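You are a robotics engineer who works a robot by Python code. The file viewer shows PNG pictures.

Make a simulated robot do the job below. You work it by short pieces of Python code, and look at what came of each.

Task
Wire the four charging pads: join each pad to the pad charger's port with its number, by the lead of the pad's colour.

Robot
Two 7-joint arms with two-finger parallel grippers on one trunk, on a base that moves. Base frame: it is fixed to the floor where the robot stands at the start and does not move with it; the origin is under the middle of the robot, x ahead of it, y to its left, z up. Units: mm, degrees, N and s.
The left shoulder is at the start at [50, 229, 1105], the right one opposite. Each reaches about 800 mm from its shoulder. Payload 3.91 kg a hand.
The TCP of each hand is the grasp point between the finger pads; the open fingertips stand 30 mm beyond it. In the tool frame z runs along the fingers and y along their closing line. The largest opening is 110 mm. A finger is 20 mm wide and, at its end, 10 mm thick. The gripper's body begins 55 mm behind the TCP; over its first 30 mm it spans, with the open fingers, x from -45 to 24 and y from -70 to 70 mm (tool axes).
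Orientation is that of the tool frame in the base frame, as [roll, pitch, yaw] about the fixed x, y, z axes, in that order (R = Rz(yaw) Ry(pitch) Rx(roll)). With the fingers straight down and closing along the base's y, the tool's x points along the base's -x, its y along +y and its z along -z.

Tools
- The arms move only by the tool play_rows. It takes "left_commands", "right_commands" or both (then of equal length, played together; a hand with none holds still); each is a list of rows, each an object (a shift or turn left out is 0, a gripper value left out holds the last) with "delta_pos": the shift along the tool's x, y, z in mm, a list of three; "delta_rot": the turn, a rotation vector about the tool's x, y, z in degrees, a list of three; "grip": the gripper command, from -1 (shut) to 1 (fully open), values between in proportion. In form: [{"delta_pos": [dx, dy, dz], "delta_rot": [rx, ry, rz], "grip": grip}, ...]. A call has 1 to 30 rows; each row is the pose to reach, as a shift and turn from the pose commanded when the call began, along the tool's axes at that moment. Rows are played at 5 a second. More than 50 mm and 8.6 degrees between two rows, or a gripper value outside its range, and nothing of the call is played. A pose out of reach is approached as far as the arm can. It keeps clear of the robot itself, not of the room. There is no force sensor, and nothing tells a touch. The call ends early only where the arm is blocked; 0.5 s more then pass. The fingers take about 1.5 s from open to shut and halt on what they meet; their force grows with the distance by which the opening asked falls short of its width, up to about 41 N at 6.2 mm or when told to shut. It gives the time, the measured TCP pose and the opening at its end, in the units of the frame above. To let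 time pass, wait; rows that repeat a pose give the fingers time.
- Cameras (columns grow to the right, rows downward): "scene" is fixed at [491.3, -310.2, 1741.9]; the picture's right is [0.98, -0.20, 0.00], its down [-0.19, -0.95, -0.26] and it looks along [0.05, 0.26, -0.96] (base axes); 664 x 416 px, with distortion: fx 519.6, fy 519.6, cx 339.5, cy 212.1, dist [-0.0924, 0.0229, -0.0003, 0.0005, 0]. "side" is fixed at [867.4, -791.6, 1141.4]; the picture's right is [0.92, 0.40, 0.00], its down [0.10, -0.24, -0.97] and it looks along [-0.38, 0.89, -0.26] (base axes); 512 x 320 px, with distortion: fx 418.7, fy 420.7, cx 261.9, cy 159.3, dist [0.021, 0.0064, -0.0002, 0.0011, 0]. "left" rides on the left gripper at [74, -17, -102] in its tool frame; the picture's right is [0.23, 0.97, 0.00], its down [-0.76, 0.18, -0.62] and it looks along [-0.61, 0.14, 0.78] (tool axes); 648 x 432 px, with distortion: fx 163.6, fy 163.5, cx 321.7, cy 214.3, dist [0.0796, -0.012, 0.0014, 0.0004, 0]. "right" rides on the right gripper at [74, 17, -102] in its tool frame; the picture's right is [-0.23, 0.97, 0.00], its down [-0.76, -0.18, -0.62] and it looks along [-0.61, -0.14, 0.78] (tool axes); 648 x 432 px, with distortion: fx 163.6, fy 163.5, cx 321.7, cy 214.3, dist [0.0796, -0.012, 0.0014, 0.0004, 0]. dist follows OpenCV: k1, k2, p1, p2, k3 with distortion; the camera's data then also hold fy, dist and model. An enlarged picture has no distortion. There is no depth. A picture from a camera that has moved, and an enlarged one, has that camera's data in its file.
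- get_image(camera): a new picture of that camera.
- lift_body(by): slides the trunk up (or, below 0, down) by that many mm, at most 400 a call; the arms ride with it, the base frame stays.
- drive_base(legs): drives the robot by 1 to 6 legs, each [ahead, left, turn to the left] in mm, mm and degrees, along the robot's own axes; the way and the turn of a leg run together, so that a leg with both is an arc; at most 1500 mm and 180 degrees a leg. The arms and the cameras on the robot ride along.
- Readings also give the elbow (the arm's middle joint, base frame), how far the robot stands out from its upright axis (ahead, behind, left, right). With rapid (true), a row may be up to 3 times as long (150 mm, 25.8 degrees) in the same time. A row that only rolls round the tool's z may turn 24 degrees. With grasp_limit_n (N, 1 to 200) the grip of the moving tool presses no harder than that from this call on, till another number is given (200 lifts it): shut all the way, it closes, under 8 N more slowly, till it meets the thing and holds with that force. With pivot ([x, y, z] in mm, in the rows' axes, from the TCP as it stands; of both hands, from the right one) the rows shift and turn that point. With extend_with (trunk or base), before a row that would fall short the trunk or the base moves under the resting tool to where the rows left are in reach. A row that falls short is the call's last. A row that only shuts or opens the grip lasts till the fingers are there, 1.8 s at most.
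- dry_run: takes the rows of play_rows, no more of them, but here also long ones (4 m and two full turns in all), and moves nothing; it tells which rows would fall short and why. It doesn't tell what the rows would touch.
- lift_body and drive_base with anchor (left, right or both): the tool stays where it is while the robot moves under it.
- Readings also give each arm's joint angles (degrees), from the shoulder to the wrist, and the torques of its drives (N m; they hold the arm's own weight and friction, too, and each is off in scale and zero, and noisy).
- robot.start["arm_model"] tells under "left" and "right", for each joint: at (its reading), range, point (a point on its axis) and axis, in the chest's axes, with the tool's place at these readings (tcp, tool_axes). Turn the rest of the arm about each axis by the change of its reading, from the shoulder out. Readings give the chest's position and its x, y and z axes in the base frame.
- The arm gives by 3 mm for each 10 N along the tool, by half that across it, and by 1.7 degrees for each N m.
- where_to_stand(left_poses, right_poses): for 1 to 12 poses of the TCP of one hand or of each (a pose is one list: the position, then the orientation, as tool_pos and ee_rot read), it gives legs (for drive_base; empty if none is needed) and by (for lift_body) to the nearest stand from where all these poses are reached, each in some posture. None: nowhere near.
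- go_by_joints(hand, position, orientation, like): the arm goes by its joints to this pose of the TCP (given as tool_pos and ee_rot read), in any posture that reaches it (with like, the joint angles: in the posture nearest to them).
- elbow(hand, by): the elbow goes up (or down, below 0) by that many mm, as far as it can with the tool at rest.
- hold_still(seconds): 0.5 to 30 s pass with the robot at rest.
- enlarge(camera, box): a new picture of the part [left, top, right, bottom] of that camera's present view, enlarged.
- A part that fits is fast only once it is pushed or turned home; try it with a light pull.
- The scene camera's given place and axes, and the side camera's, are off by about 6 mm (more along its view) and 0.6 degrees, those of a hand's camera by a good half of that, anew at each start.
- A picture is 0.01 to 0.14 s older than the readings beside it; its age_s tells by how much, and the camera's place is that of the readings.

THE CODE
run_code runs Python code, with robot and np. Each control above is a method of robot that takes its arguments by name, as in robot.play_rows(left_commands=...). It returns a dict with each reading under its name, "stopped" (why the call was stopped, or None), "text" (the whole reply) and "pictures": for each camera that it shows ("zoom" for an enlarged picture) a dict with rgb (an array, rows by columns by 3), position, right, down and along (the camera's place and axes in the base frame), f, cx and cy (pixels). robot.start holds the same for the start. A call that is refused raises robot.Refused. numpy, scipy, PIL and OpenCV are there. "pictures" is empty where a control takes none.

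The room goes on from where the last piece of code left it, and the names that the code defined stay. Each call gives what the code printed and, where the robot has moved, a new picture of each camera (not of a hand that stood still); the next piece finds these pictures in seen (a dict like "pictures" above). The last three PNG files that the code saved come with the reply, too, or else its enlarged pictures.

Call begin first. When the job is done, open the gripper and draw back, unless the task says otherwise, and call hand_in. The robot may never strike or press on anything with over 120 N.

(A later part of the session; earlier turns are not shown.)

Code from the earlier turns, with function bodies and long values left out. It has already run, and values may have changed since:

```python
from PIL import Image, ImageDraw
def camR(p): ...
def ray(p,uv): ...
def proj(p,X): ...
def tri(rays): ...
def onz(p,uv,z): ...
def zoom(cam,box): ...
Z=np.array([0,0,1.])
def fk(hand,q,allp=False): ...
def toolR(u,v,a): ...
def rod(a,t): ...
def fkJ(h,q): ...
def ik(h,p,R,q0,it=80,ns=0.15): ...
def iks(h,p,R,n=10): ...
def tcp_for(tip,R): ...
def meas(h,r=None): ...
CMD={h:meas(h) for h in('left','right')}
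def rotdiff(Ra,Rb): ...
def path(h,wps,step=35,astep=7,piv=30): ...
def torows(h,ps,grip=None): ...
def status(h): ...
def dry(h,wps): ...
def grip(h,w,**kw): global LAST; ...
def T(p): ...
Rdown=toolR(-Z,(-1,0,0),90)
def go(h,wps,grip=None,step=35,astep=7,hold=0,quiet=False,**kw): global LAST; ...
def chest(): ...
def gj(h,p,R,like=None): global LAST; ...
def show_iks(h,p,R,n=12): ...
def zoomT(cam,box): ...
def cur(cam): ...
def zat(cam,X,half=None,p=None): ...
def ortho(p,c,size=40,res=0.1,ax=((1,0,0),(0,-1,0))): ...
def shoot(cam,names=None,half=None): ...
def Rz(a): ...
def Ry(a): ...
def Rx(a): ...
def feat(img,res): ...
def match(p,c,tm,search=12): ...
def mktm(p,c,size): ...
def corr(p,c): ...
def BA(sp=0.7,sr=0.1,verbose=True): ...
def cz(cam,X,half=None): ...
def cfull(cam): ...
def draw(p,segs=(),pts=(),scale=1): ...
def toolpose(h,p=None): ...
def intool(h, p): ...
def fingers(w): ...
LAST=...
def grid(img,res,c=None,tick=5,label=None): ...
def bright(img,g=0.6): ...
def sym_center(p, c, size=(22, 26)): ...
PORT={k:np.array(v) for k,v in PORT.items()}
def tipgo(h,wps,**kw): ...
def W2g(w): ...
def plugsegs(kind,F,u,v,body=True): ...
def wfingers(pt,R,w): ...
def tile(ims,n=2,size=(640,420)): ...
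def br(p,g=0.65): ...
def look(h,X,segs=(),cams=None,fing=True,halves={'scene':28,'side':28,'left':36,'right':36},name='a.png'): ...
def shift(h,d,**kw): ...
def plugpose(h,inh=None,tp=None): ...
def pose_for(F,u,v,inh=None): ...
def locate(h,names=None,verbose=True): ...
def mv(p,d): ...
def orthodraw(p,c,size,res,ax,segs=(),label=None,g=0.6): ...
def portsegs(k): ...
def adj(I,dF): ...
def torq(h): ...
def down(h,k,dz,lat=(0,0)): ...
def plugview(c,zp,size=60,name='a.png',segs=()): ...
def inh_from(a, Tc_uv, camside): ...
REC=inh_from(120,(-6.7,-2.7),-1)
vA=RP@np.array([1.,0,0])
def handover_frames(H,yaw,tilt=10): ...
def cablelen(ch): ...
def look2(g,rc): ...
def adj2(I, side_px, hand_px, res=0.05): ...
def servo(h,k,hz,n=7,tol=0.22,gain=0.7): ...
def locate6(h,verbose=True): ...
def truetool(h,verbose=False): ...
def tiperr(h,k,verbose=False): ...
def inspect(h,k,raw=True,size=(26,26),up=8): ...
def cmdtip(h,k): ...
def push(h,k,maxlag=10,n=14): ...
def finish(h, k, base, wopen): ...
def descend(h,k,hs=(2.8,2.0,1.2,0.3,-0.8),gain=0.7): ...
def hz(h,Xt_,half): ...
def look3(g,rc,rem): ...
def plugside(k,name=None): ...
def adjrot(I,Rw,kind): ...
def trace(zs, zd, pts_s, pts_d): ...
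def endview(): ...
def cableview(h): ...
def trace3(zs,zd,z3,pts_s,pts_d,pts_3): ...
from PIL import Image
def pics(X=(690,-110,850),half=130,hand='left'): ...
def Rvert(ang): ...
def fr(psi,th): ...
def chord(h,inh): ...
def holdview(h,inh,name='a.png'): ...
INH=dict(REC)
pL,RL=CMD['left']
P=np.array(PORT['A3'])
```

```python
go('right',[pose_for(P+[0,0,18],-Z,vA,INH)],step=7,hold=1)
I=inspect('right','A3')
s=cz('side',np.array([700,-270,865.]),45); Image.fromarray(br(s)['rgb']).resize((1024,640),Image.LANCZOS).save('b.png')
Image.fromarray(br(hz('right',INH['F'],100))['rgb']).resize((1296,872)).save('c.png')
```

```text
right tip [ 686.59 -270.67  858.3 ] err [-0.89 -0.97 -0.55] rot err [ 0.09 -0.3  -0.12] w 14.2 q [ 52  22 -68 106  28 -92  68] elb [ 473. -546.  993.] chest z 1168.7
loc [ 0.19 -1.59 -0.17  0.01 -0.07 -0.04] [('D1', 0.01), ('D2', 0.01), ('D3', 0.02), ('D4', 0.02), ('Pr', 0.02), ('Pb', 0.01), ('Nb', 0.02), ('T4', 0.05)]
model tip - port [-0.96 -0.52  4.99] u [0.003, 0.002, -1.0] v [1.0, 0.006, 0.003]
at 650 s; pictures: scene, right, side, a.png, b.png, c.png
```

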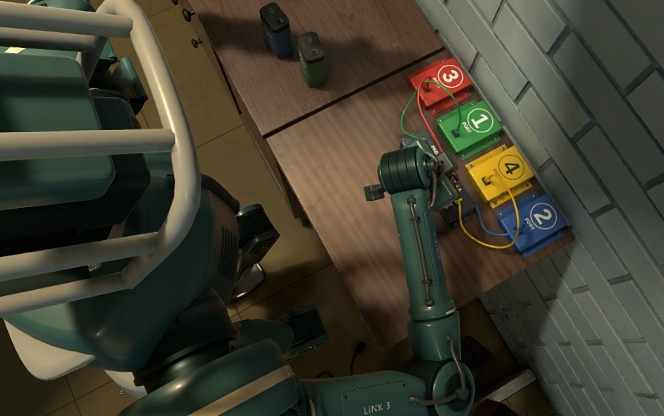

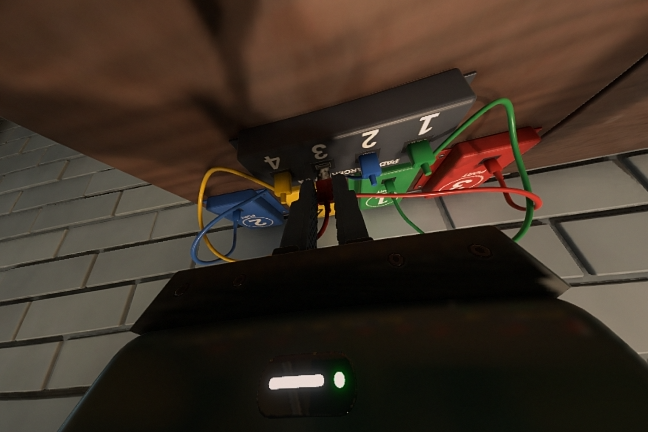

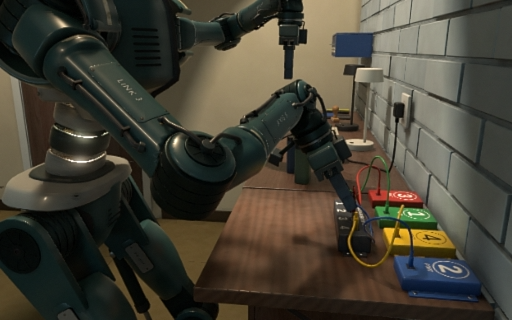

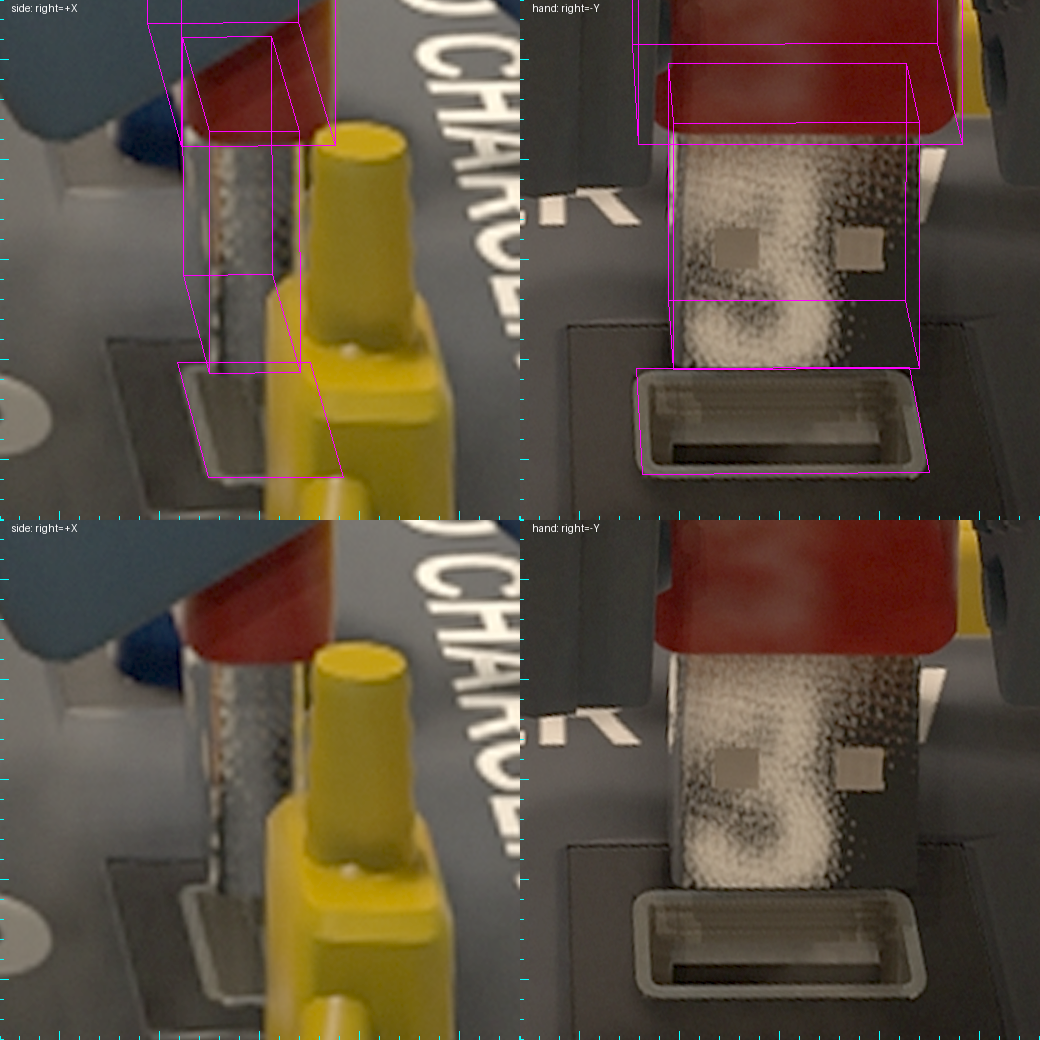

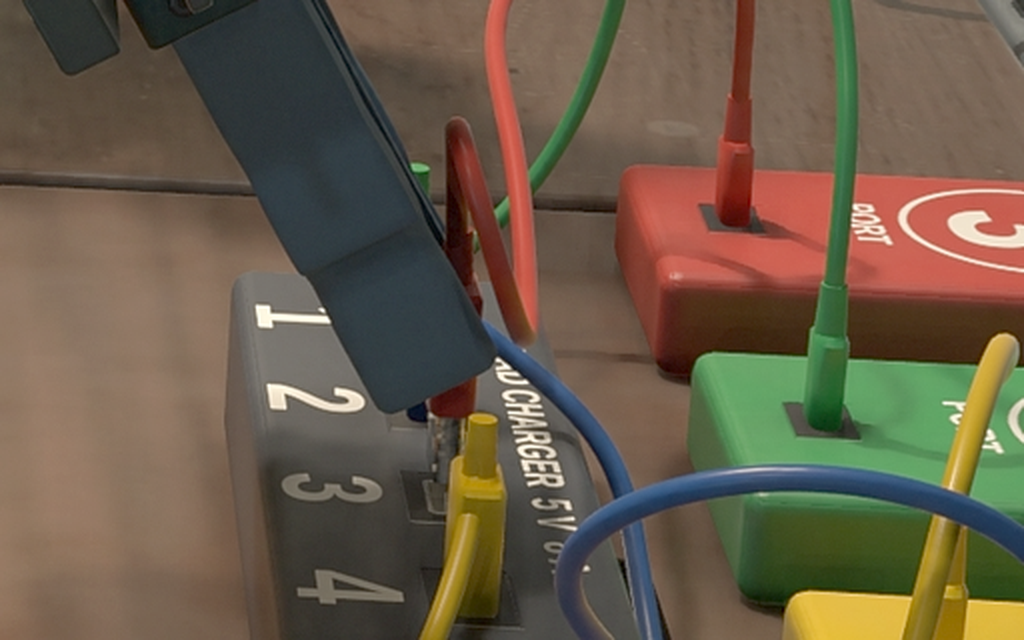

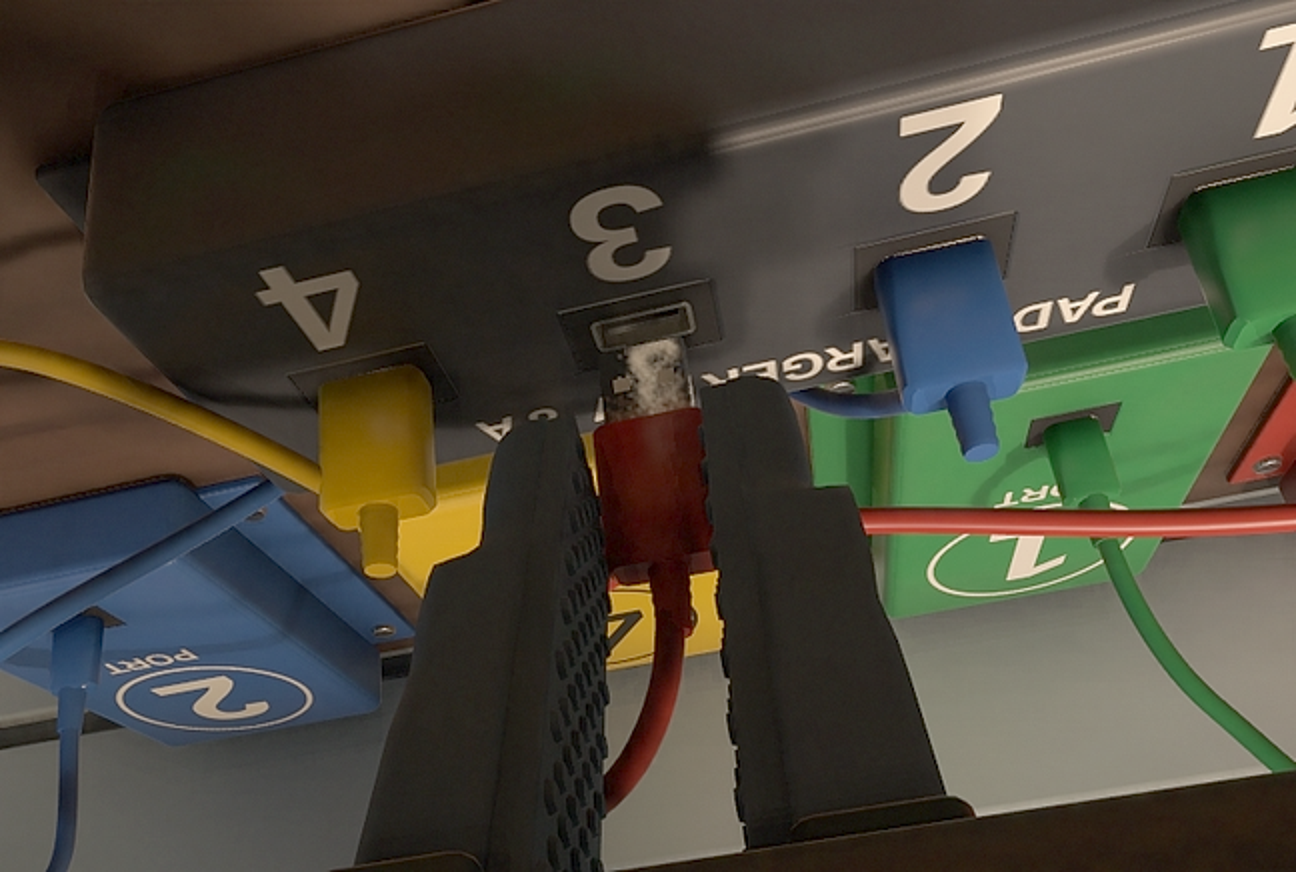

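```python
adj2(I,(1,0),(0,-1))
descend('right','A3')
I=inspect('right','A3')
```

```text
dF [ 0.05 -0.01  0.01] resid [ 0. -0.  0.  0.]
[-0.91 -0.52  5.  ] [11.75 -0.51  4.81  2.81 -0.33  0.25  0.04]
tip [0.86 0.07 3.37] cmd tip [0.69 0.36 4.01] diff [ 0.18 -0.29 -0.63] rot [-0.   -0.23  0.03] tq [11.61 -0.33  5.05  3.21 -0.27  0.28  0.01] w 14.2
tip [0.19 0.4  1.45] cmd tip [0.08 0.31 2.63] diff [ 0.11  0.09 -1.18] rot [ 0.17 -0.18  0.2 ] tq [12.43 -0.3   5.18  2.87 -0.21  0.23 -0.02] w 14.2
tip [0.45 0.1  1.61] cmd tip [-0.05  0.03  2.33] diff [ 0.5   0.07 -0.72] rot [ 0.15 -0.2   0.16] tq [12.1  -0.4   4.93  3.01 -0.29  0.19  0.03] w 14.2
tip [ 0.13 -0.63 -0.18] cmd tip [-0.37 -0.04  1.02] diff [ 0.5  -0.59 -1.2 ] rot [ 0.09 -0.19  0.05] tq [11.72 -0.45  4.83  3.07 -0.21  0.12  0.03] w 14.2
tip [-0.05  0.09 -1.28] cmd tip [-0.46  0.4   0.4 ] diff [ 0.41 -0.31 -1.68] rot [ 0.02 -0.22 -0.07] tq [11.89 -0.63  4.91  3.49 -0.11  0.29  0.01] w 14.2
loc [-0.7  -0.65  0.93  0.05  0.05 -0.01] [('D1', 0.02), ('D2', 0.03), ('D3', 0.02), ('D4', 0.03), ('Pr', 0.01), ('Pb', 0.01), ('Ng', 0.01), ('Nb', 0.02), ('T4', 0.05)]
model tip - port [-0.05  0.09 -1.28] u [0.003, 0.001, -1.0] v [1.0, 0.005, 0.003]
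at 654 s; pictures: scene, right, side, a.png
```

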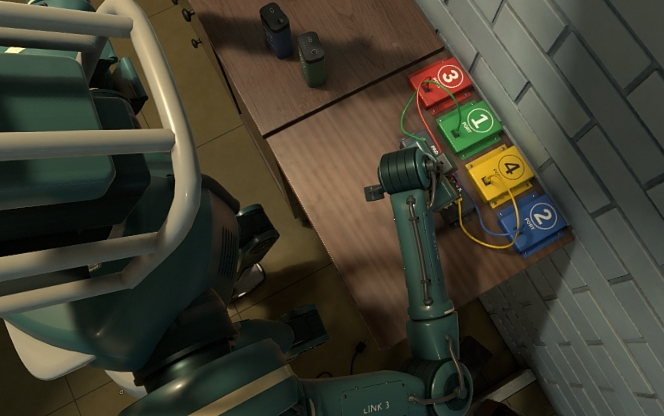

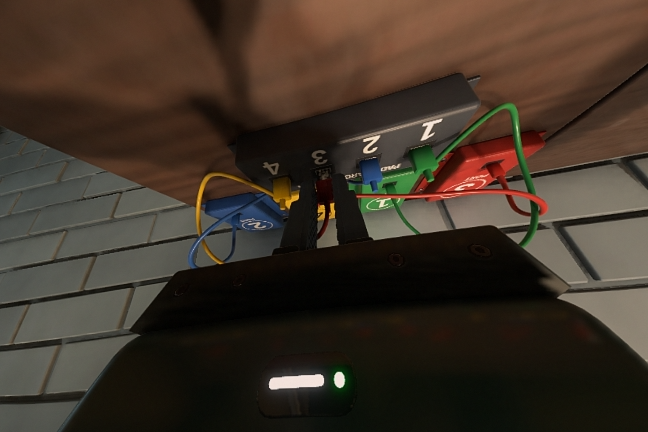

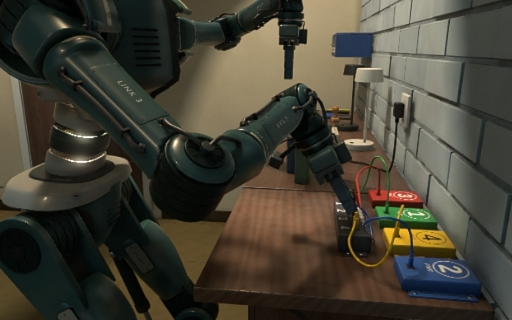

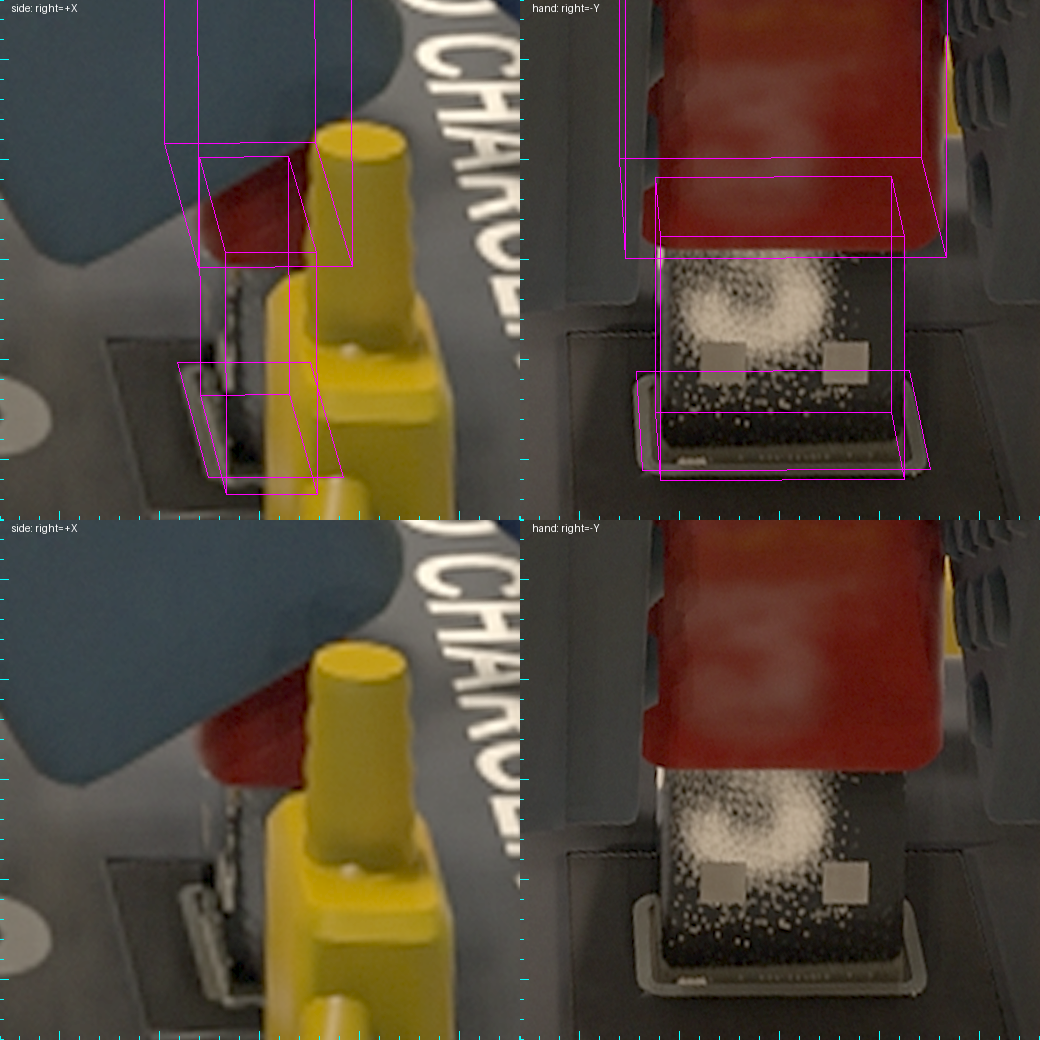

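```python
push('right','A3',8.0)
I=inspect('right','A3')
```

```text
tip [ 0.02  0.08 -1.83] cmd tip [-0.41  0.4  -1.6 ] diff [ 0.42 -0.32 -0.23] rot [-0.   -0.29 -0.07] tq [11.19 -1.48  4.27  3.3   0.06  0.3   0.04] w 14.2
tip [ 0.03  0.08 -2.98] cmd tip [-0.36  0.4  -3.6 ] diff [ 0.39 -0.32  0.62] rot [ 0.06 -0.31 -0.04] tq [10.53 -0.74  4.    2.71  0.12  0.25  0.03] w 14.2
tip [ 0.04  0.11 -5.41] cmd tip [-0.31  0.4  -5.6 ] diff [ 0.35 -0.29  0.19] rot [-0.1  -0.29 -0.02] tq [10.49 -1.59  4.01  2.67  0.08  0.65  0.05] w 14.2
tip [ 0.02  0.1  -6.34] cmd tip [-0.26  0.4  -7.6 ] diff [ 0.28 -0.3   1.26] rot [ 0.02 -0.53 -0.01] tq [ 8.97 -0.45  3.12  2.12  0.47  0.27  0.04] w 14.2
tip [ 0.03  0.1  -6.54] cmd tip [-0.21  0.4  -9.6 ] diff [ 0.23 -0.3   3.06] rot [ 0.03 -0.58 -0.02] tq [ 8.79 -0.53  2.9   1.89  0.52  0.23  0.03] w 14.2
tip [ 0.05  0.11 -7.13] cmd tip [ -0.16   0.4  -11.6 ] diff [ 0.21 -0.3   4.47] rot [ 0.1  -0.6   0.01] tq [8.66 0.01 2.77 1.25 0.39 0.25 0.02] w 14.2
tip [ 0.06  0.13 -8.04] cmd tip [ -0.11   0.4  -13.6 ] diff [ 0.16 -0.27  5.56] rot [-0.14 -0.68 -0.09] tq [ 6.72 -0.59  1.55  0.91  1.    0.22  0.03] w 14.2
tip [  0.08   0.18 -12.  ] cmd tip [ -0.06   0.4  -15.6 ] diff [ 0.13 -0.22  3.6 ] rot [-0.19 -0.51  0.03] tq [ 7.1  -0.78  1.95  1.28  0.8   0.28  0.04] w 14.2
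tip [  0.09   0.2  -12.33] cmd tip [ -0.01   0.4  -17.6 ] diff [ 0.1  -0.2   5.27] rot [-0.18 -0.5   0.09] tq [6.77 0.03 1.75 0.64 0.82 0.28 0.05] w 14.2
tip [  0.13   0.23 -12.43] cmd tip [  0.04   0.4  -19.6 ] diff [ 0.09 -0.18  7.17] rot [-0.04 -0.76  0.08] tq [ 5.4   0.17  0.82 -0.2   1.14  0.29  0.07] w 14.2
tip [  0.16   0.29 -12.5 ] cmd tip [  0.09   0.4  -21.6 ] diff [ 0.07 -0.12  9.1 ] rot [-0.16 -1.03 -0.12] tq [ 3.69 -0.04 -0.32 -0.35  1.73  0.42  0.07] w 14.2
loc [-0.07 -0.72 -0.1  -0.01  0.09 -0.01] [('D1', 0.01), ('D2', 0.04), ('D3', 0.02), ('D4', 0.04), ('Pr', 0.01), ('Pb', 0.01), ('Ng', 0.0), ('Nb', 0.02), ('T4', 0.06)]
model tip - port [  0.16   0.29 -12.5 ] u [0.018, -0.002, -1.0] v [1.0, 0.004, 0.018]
at 666 s; pictures: scene, right, side, a.png
```

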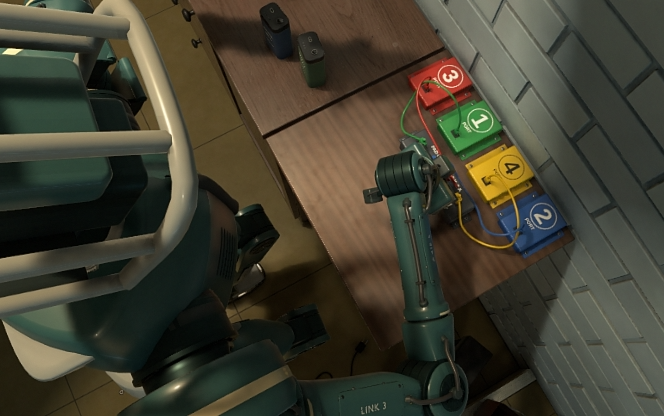

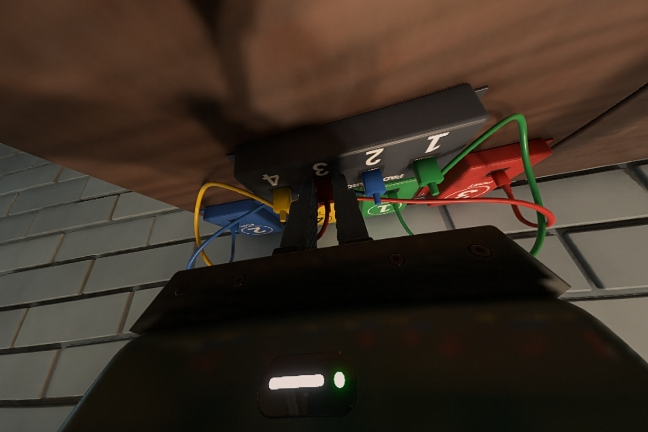

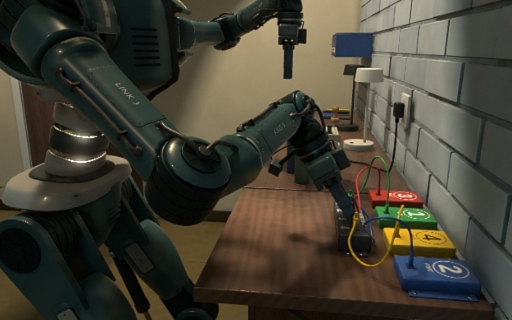

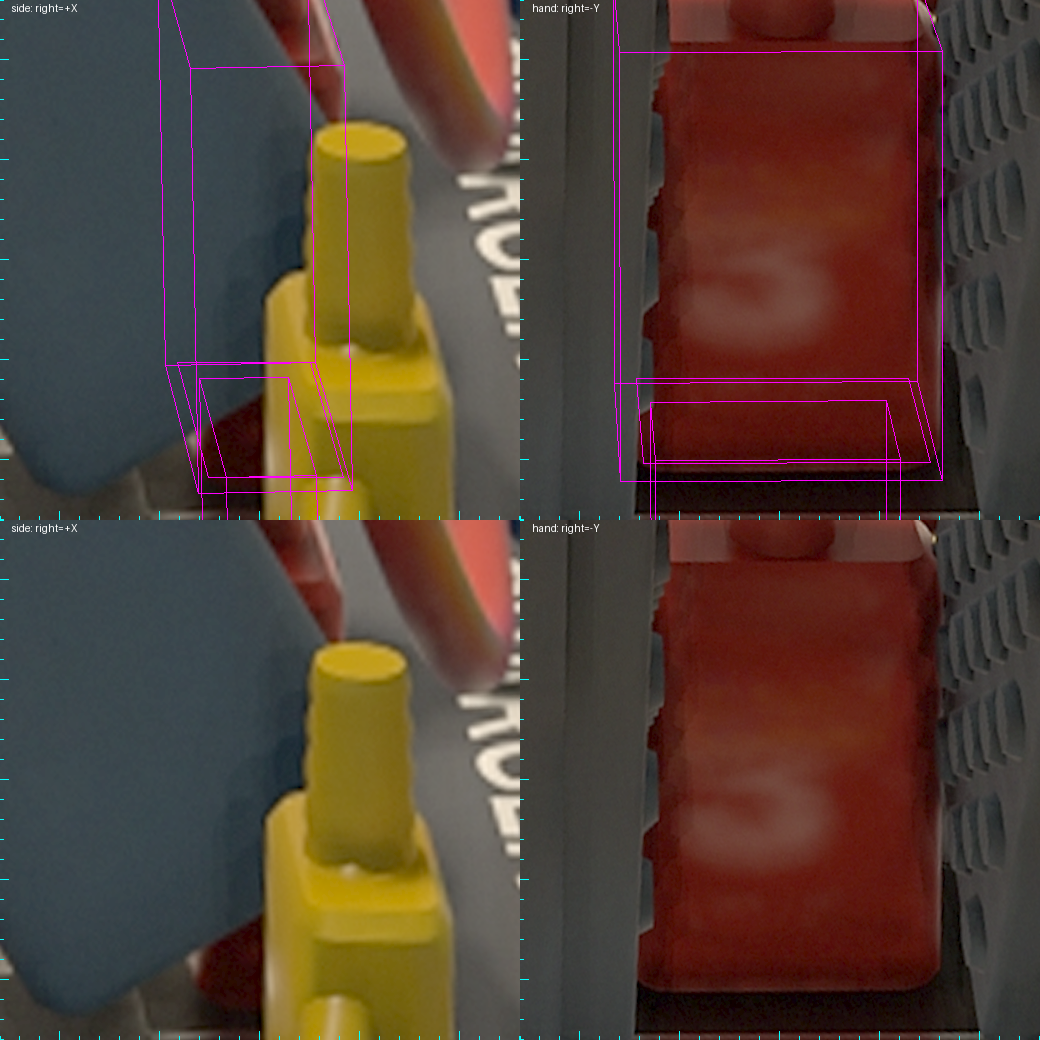

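```python
finish('right','A3',-1.1,23)
shift('right',(-20,0,22),step=8)
s=cz('side',np.array([700,-270,865.]),45); Image.fromarray(br(s)['rgb']).resize((1024,640),Image.LANCZOS).save('b.png')
Image.fromarray(br(hz('right',INH['F']+[0,0,20],100))['rgb']).resize((1296,872)).save('c.png')
```

```text
tip [  0.05   0.28 -12.49] cmd tip [ -0.21   0.4  -11.4 ] diff [ 0.25 -0.12 -1.09] rot [-0.1  -0.    0.11] tq [10.51 -0.82  4.07  2.74  0.09  0.1   0.06] w 14.2
tip [  0.03   0.27 -12.43] cmd tip [-0.21  0.4  -8.4 ] diff [ 0.24 -0.13 -4.03] rot [-0.18  0.34  0.07] tq [14.2  -1.3   6.38  3.7  -0.74  0.21  0.02] w 14.2
tip [  0.11   0.29 -12.42] cmd tip [  0.09   0.4  -16.9 ] diff [ 0.02 -0.11  4.48] rot [ 0.04 -0.59  0.07] tq [7.39 0.09 2.13 1.13 0.69 0.24 0.07] w 14.2
tip [  0.05   0.28 -12.42] cmd tip [ -0.21   0.4  -11.6 ] diff [ 0.26 -0.12 -0.82] rot [-0.16  0.11 -0.01] tq [12.15 -1.    5.36  3.03 -0.46  0.49 -0.03] w 14.2
right width 23.2 None
right tip [ 668.27 -269.09  863.52] err [1.18 0.26 0.36] rot err [-0.09 -0.   -0.02] w 23.2 q [ 51  23 -69 109  28 -95  70] elb [ 468. -552.  994.] chest z 1169.9
at 676 s; pictures: scene, right, side, b.png, c.png
```

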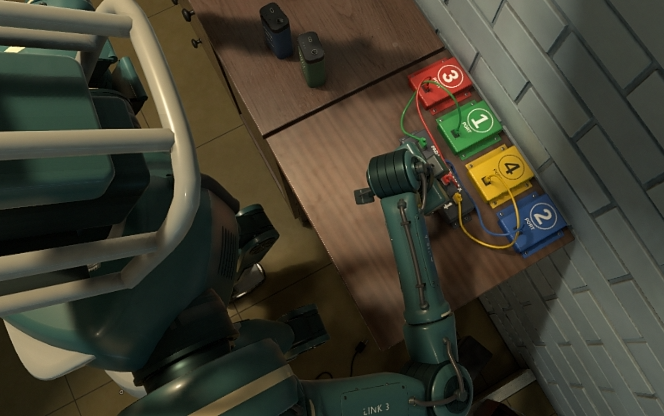

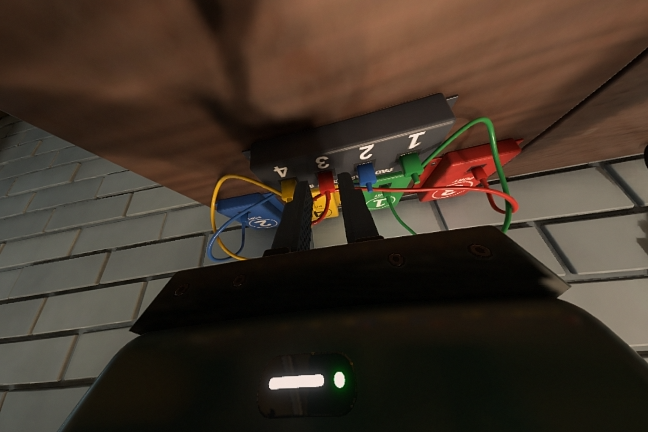

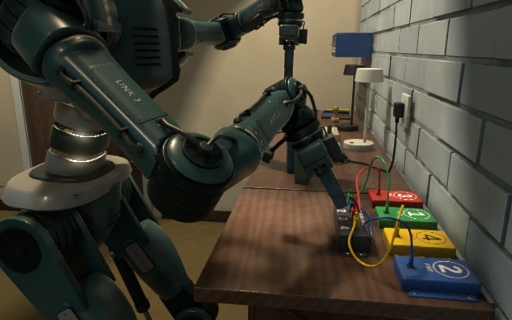

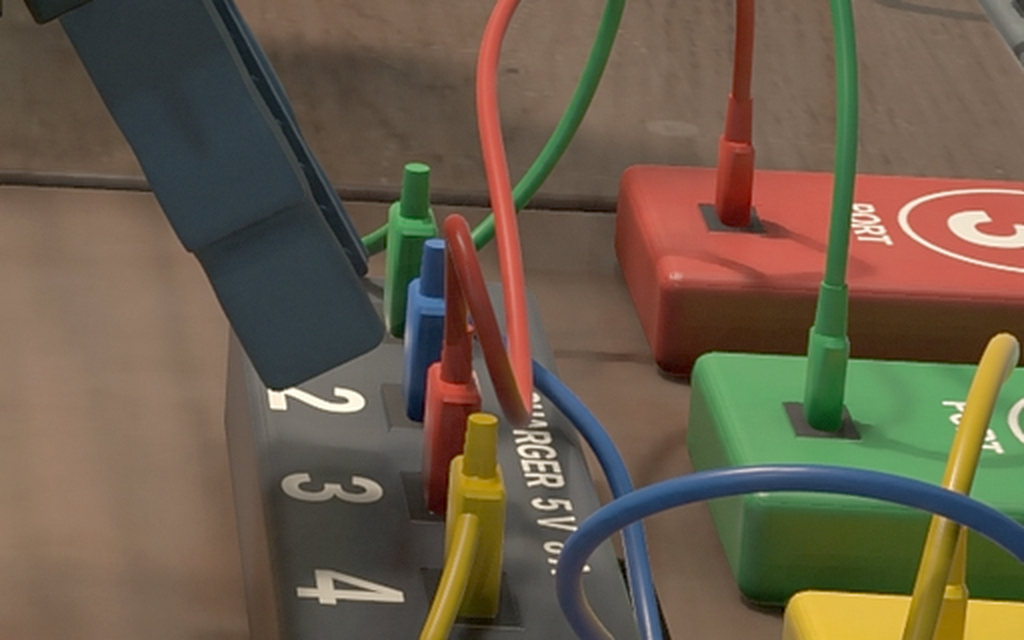

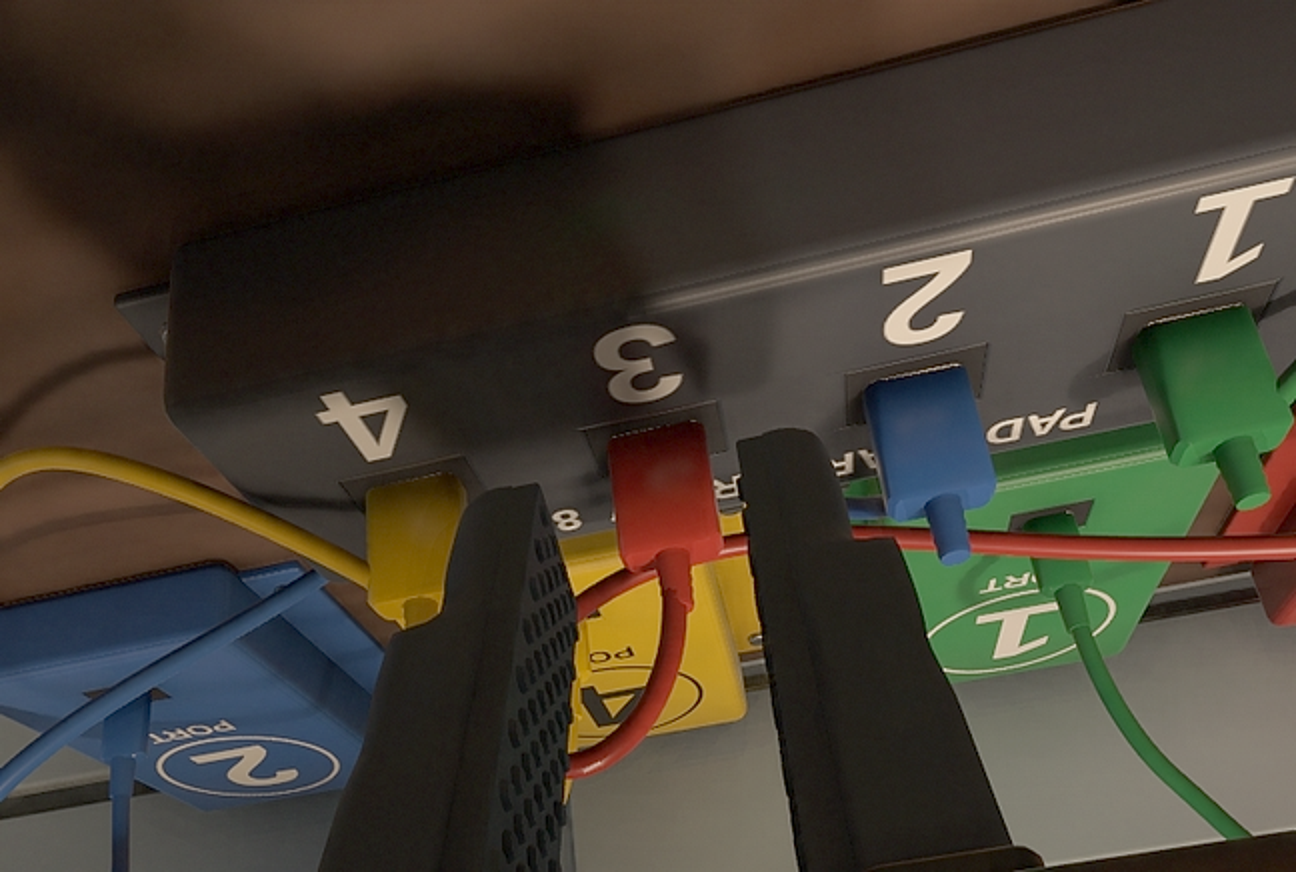

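```python
shift('right',(-55,0,60),step=15)
ims=[]
for k in ['A1','A2','A3','A4','Cr','Cg','Cy','Cb']:
    z=br(cz('right',np.array(PORT[k])+[0,0,14],42 if k[0]=='A' else 30))
    im=Image.fromarray(z['rgb']).rotate(180).resize((486,327),Image.LANCZOS);ImageDraw.Draw(im).text((5,5),k,fill=(255,255,255));ims.append(im)
tile(ims[:4],2,(486,327)).save('a.png');tile(ims[4:],2,(486,327)).save('b.png')
```

```text
right tip [ 612.35 -270.01  922.39] err [ 0.31 -0.71 -0.74] rot err [-0.09  0.1   0.18] w 23.2 q [  54   23  -67  123   33 -109   77] elb [ 479. -549. 1005.] chest z 1170.1
at 677 s; pictures: scene, right, side, a.png, b.png
```

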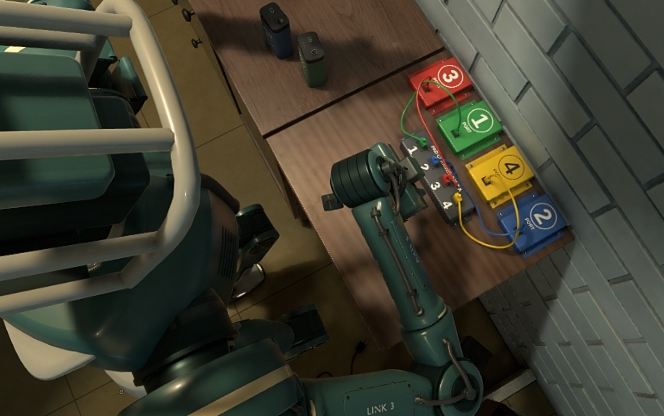

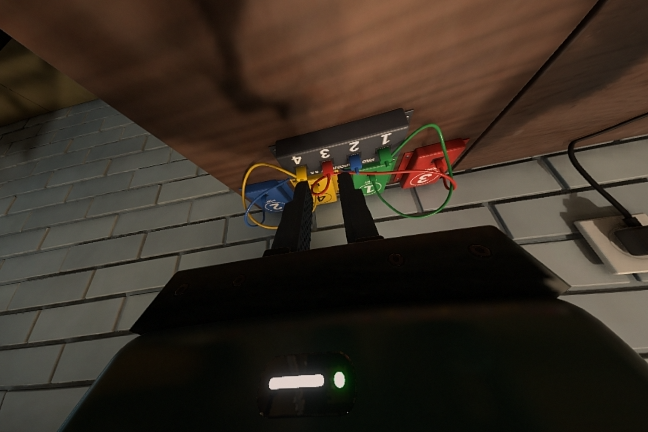

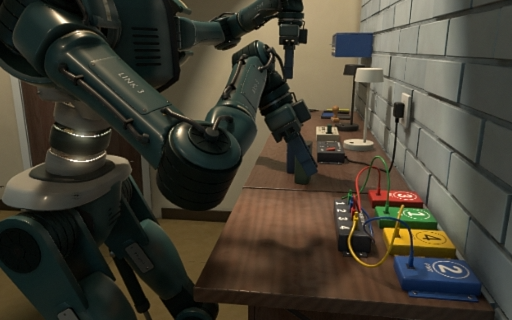

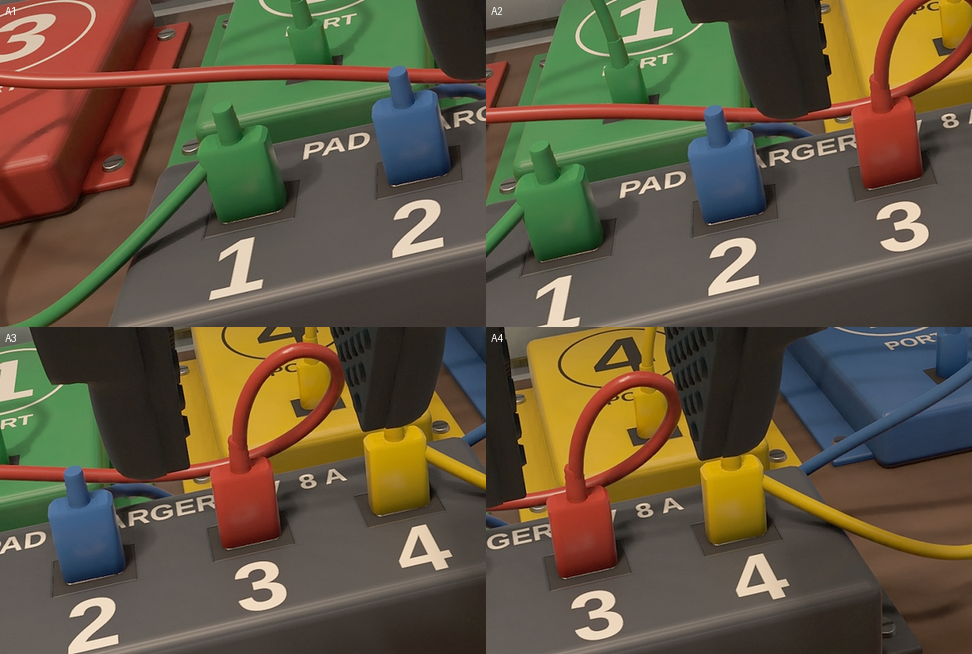

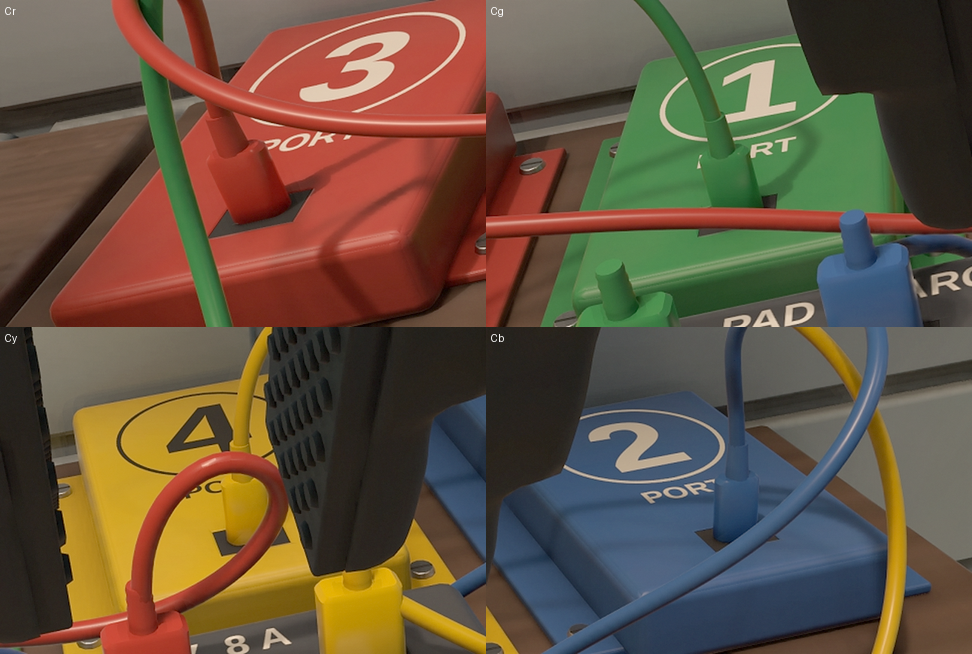

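```python
p0,R0=CMD['right']
Rp=Rz(45)@R0
go('right',[(np.array([590,-400,1030.]),Rz(25)@R0),(np.array([550,-560,1080.]),Rz(80)@R0)],step=25,astep=5)
grip('right',110);grip('left',110)
LAST=robot.hold_still(seconds=4)
print(LAST['left_width'],LAST['right_width'],LAST['left_tool_pos'],LAST['right_tool_pos'])
s0=robot.start['pictures'];a=robot.get_image(camera='scene')['pictures']['scene']['rgb'];b=robot.get_image(camera='side')['pictures']['side']['rgb']
Image.fromarray(np.hstack([s0['scene']['rgb'],a])).resize((1660,520),Image.LANCZOS).save('a.png')
Image.fromarray(np.hstack([s0['side']['rgb'][60:,200:],b[60:,200:]])).resize((1560,650),Image.LANCZOS).save('b.png')
s=cz('scene',np.array([740,-250,840.]),140); Image.fromarray(br(s)['rgb']).resize((1328,832),Image.LANCZOS).save('c.png')
```

```text
right tip [ 551.2  -544.16 1054.32] err [-1.35  1.06  0.3 ] rot err [-0.01 -0.09  0.08] w 23.2 q [ 51  89 -36 113 120 -86 -53] elb [ 262. -757. 1170.] chest z 1168.6
right width 109.9 None
left width 109.9 None
109.9 109.9 [482.8, 267.7, 1090.9] [685.9, -379.6, 1079.1]
at 688 s; pictures: scene, right, left, side, a.png, b.png, c.png
```

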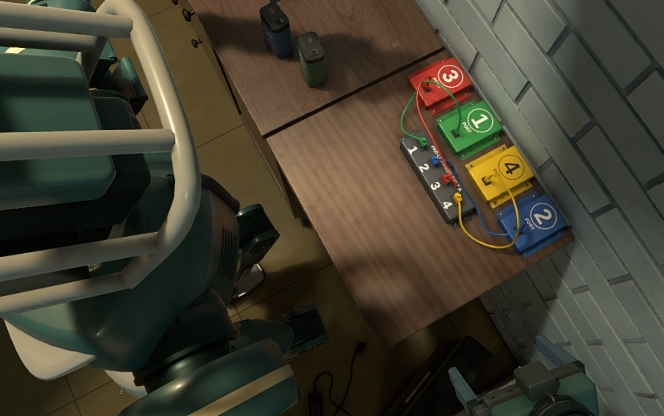

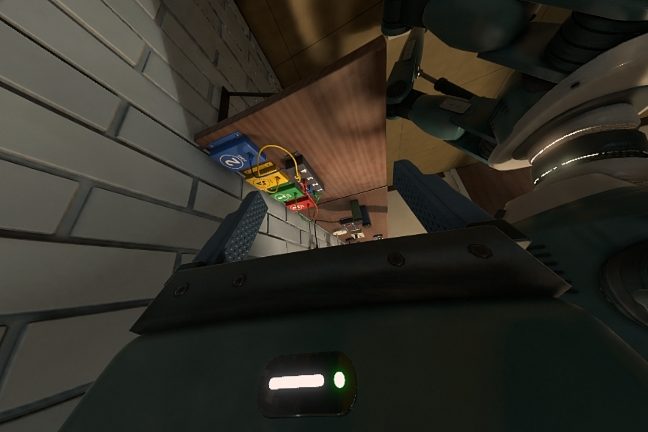

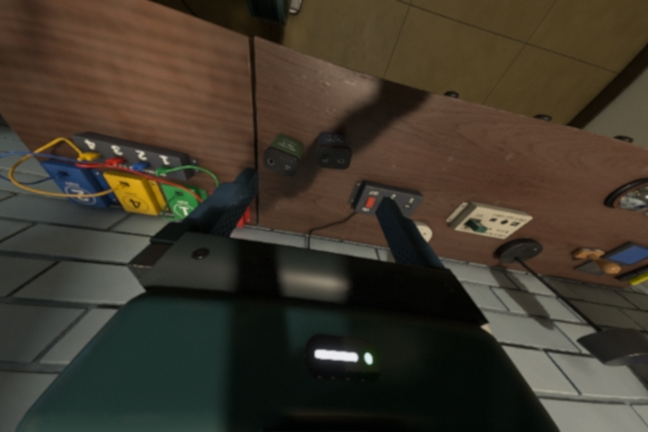

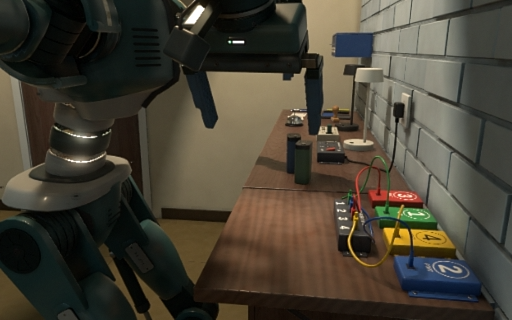

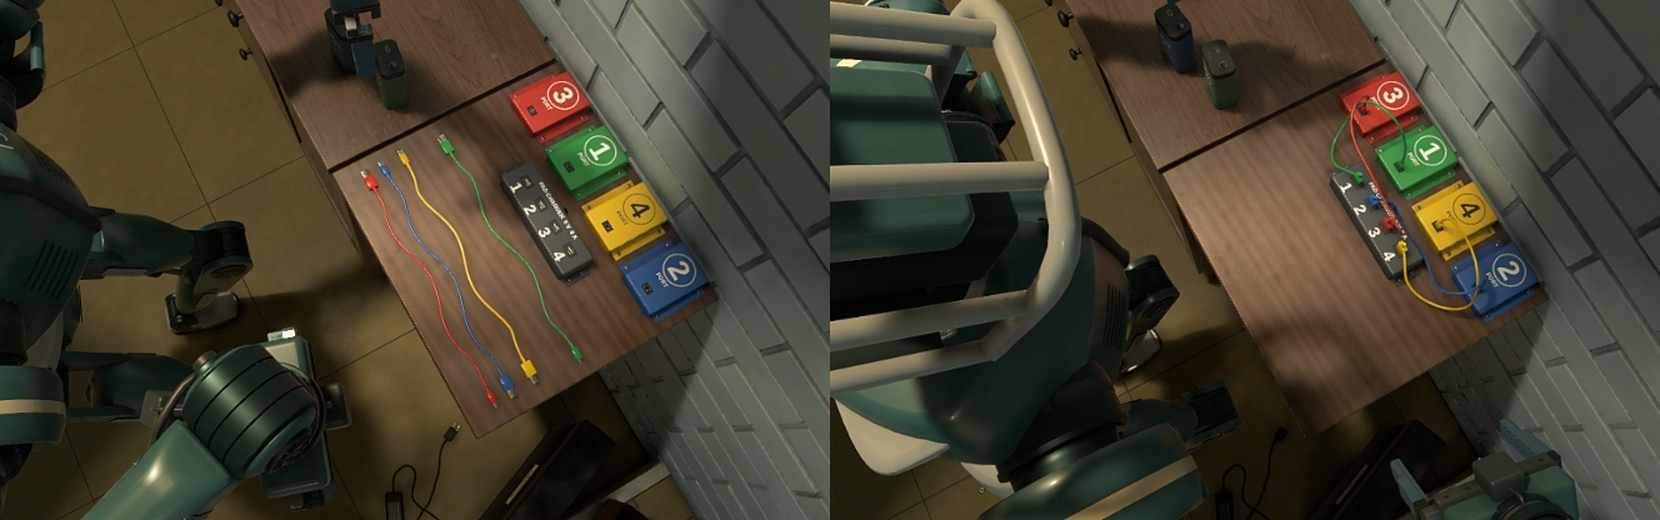

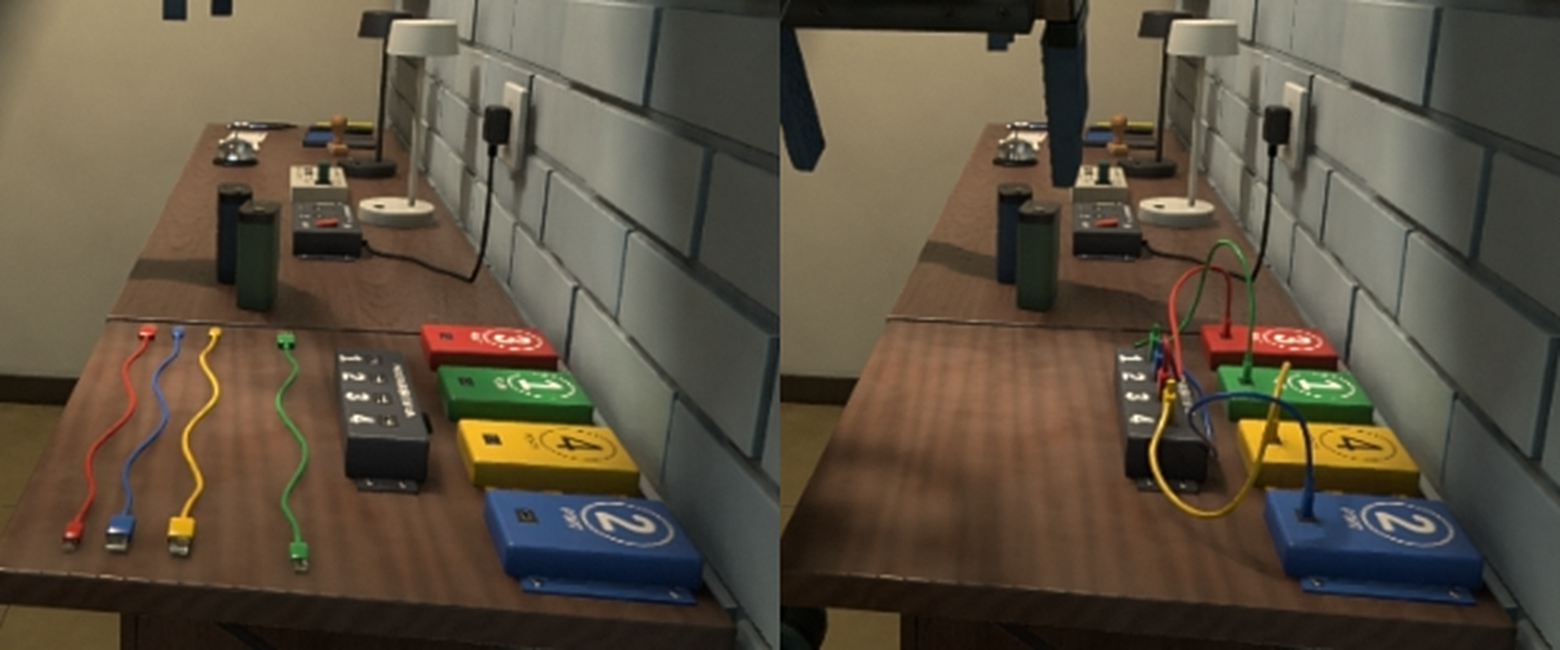

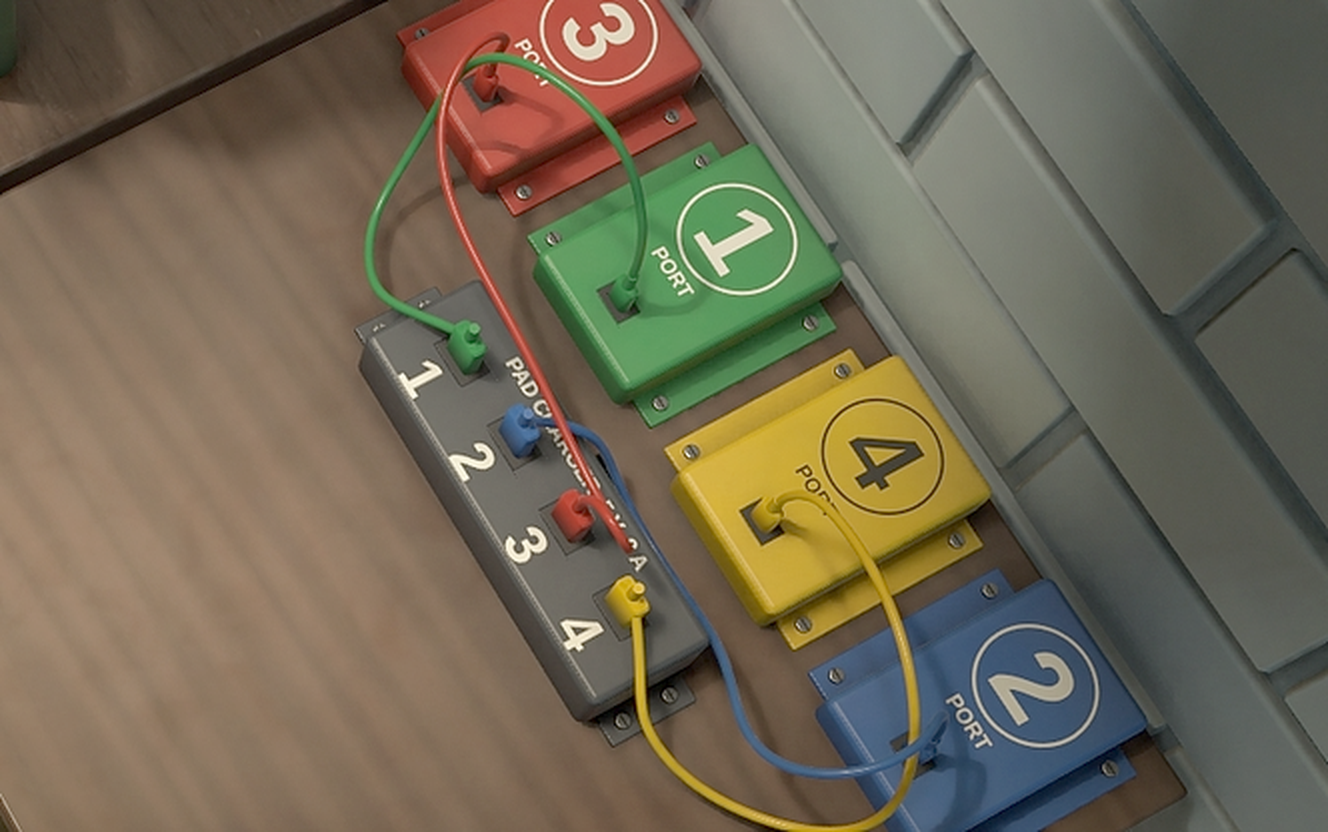

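```python
ims=[]
for k in ['Cr','Cg','Cy','Cb']:
    z=br(cz('side',np.array(PORT[k])+[0,0,10],16))
    im=Image.fromarray(z['rgb']);ImageDraw.Draw(im).text((5,5),k,fill=(255,255,255));ims.append(im)
tile(ims,2,(512,320)).save('a.png')
```

```text
at 688 s; pictures: a.png
```

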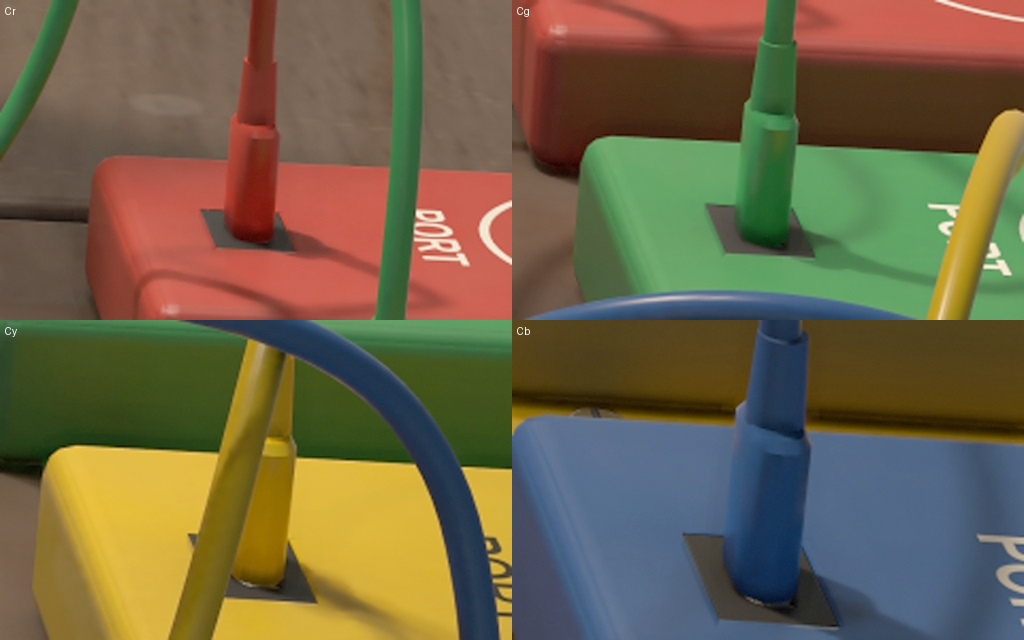

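Request:
hand_in()

```text
Handed in.
```

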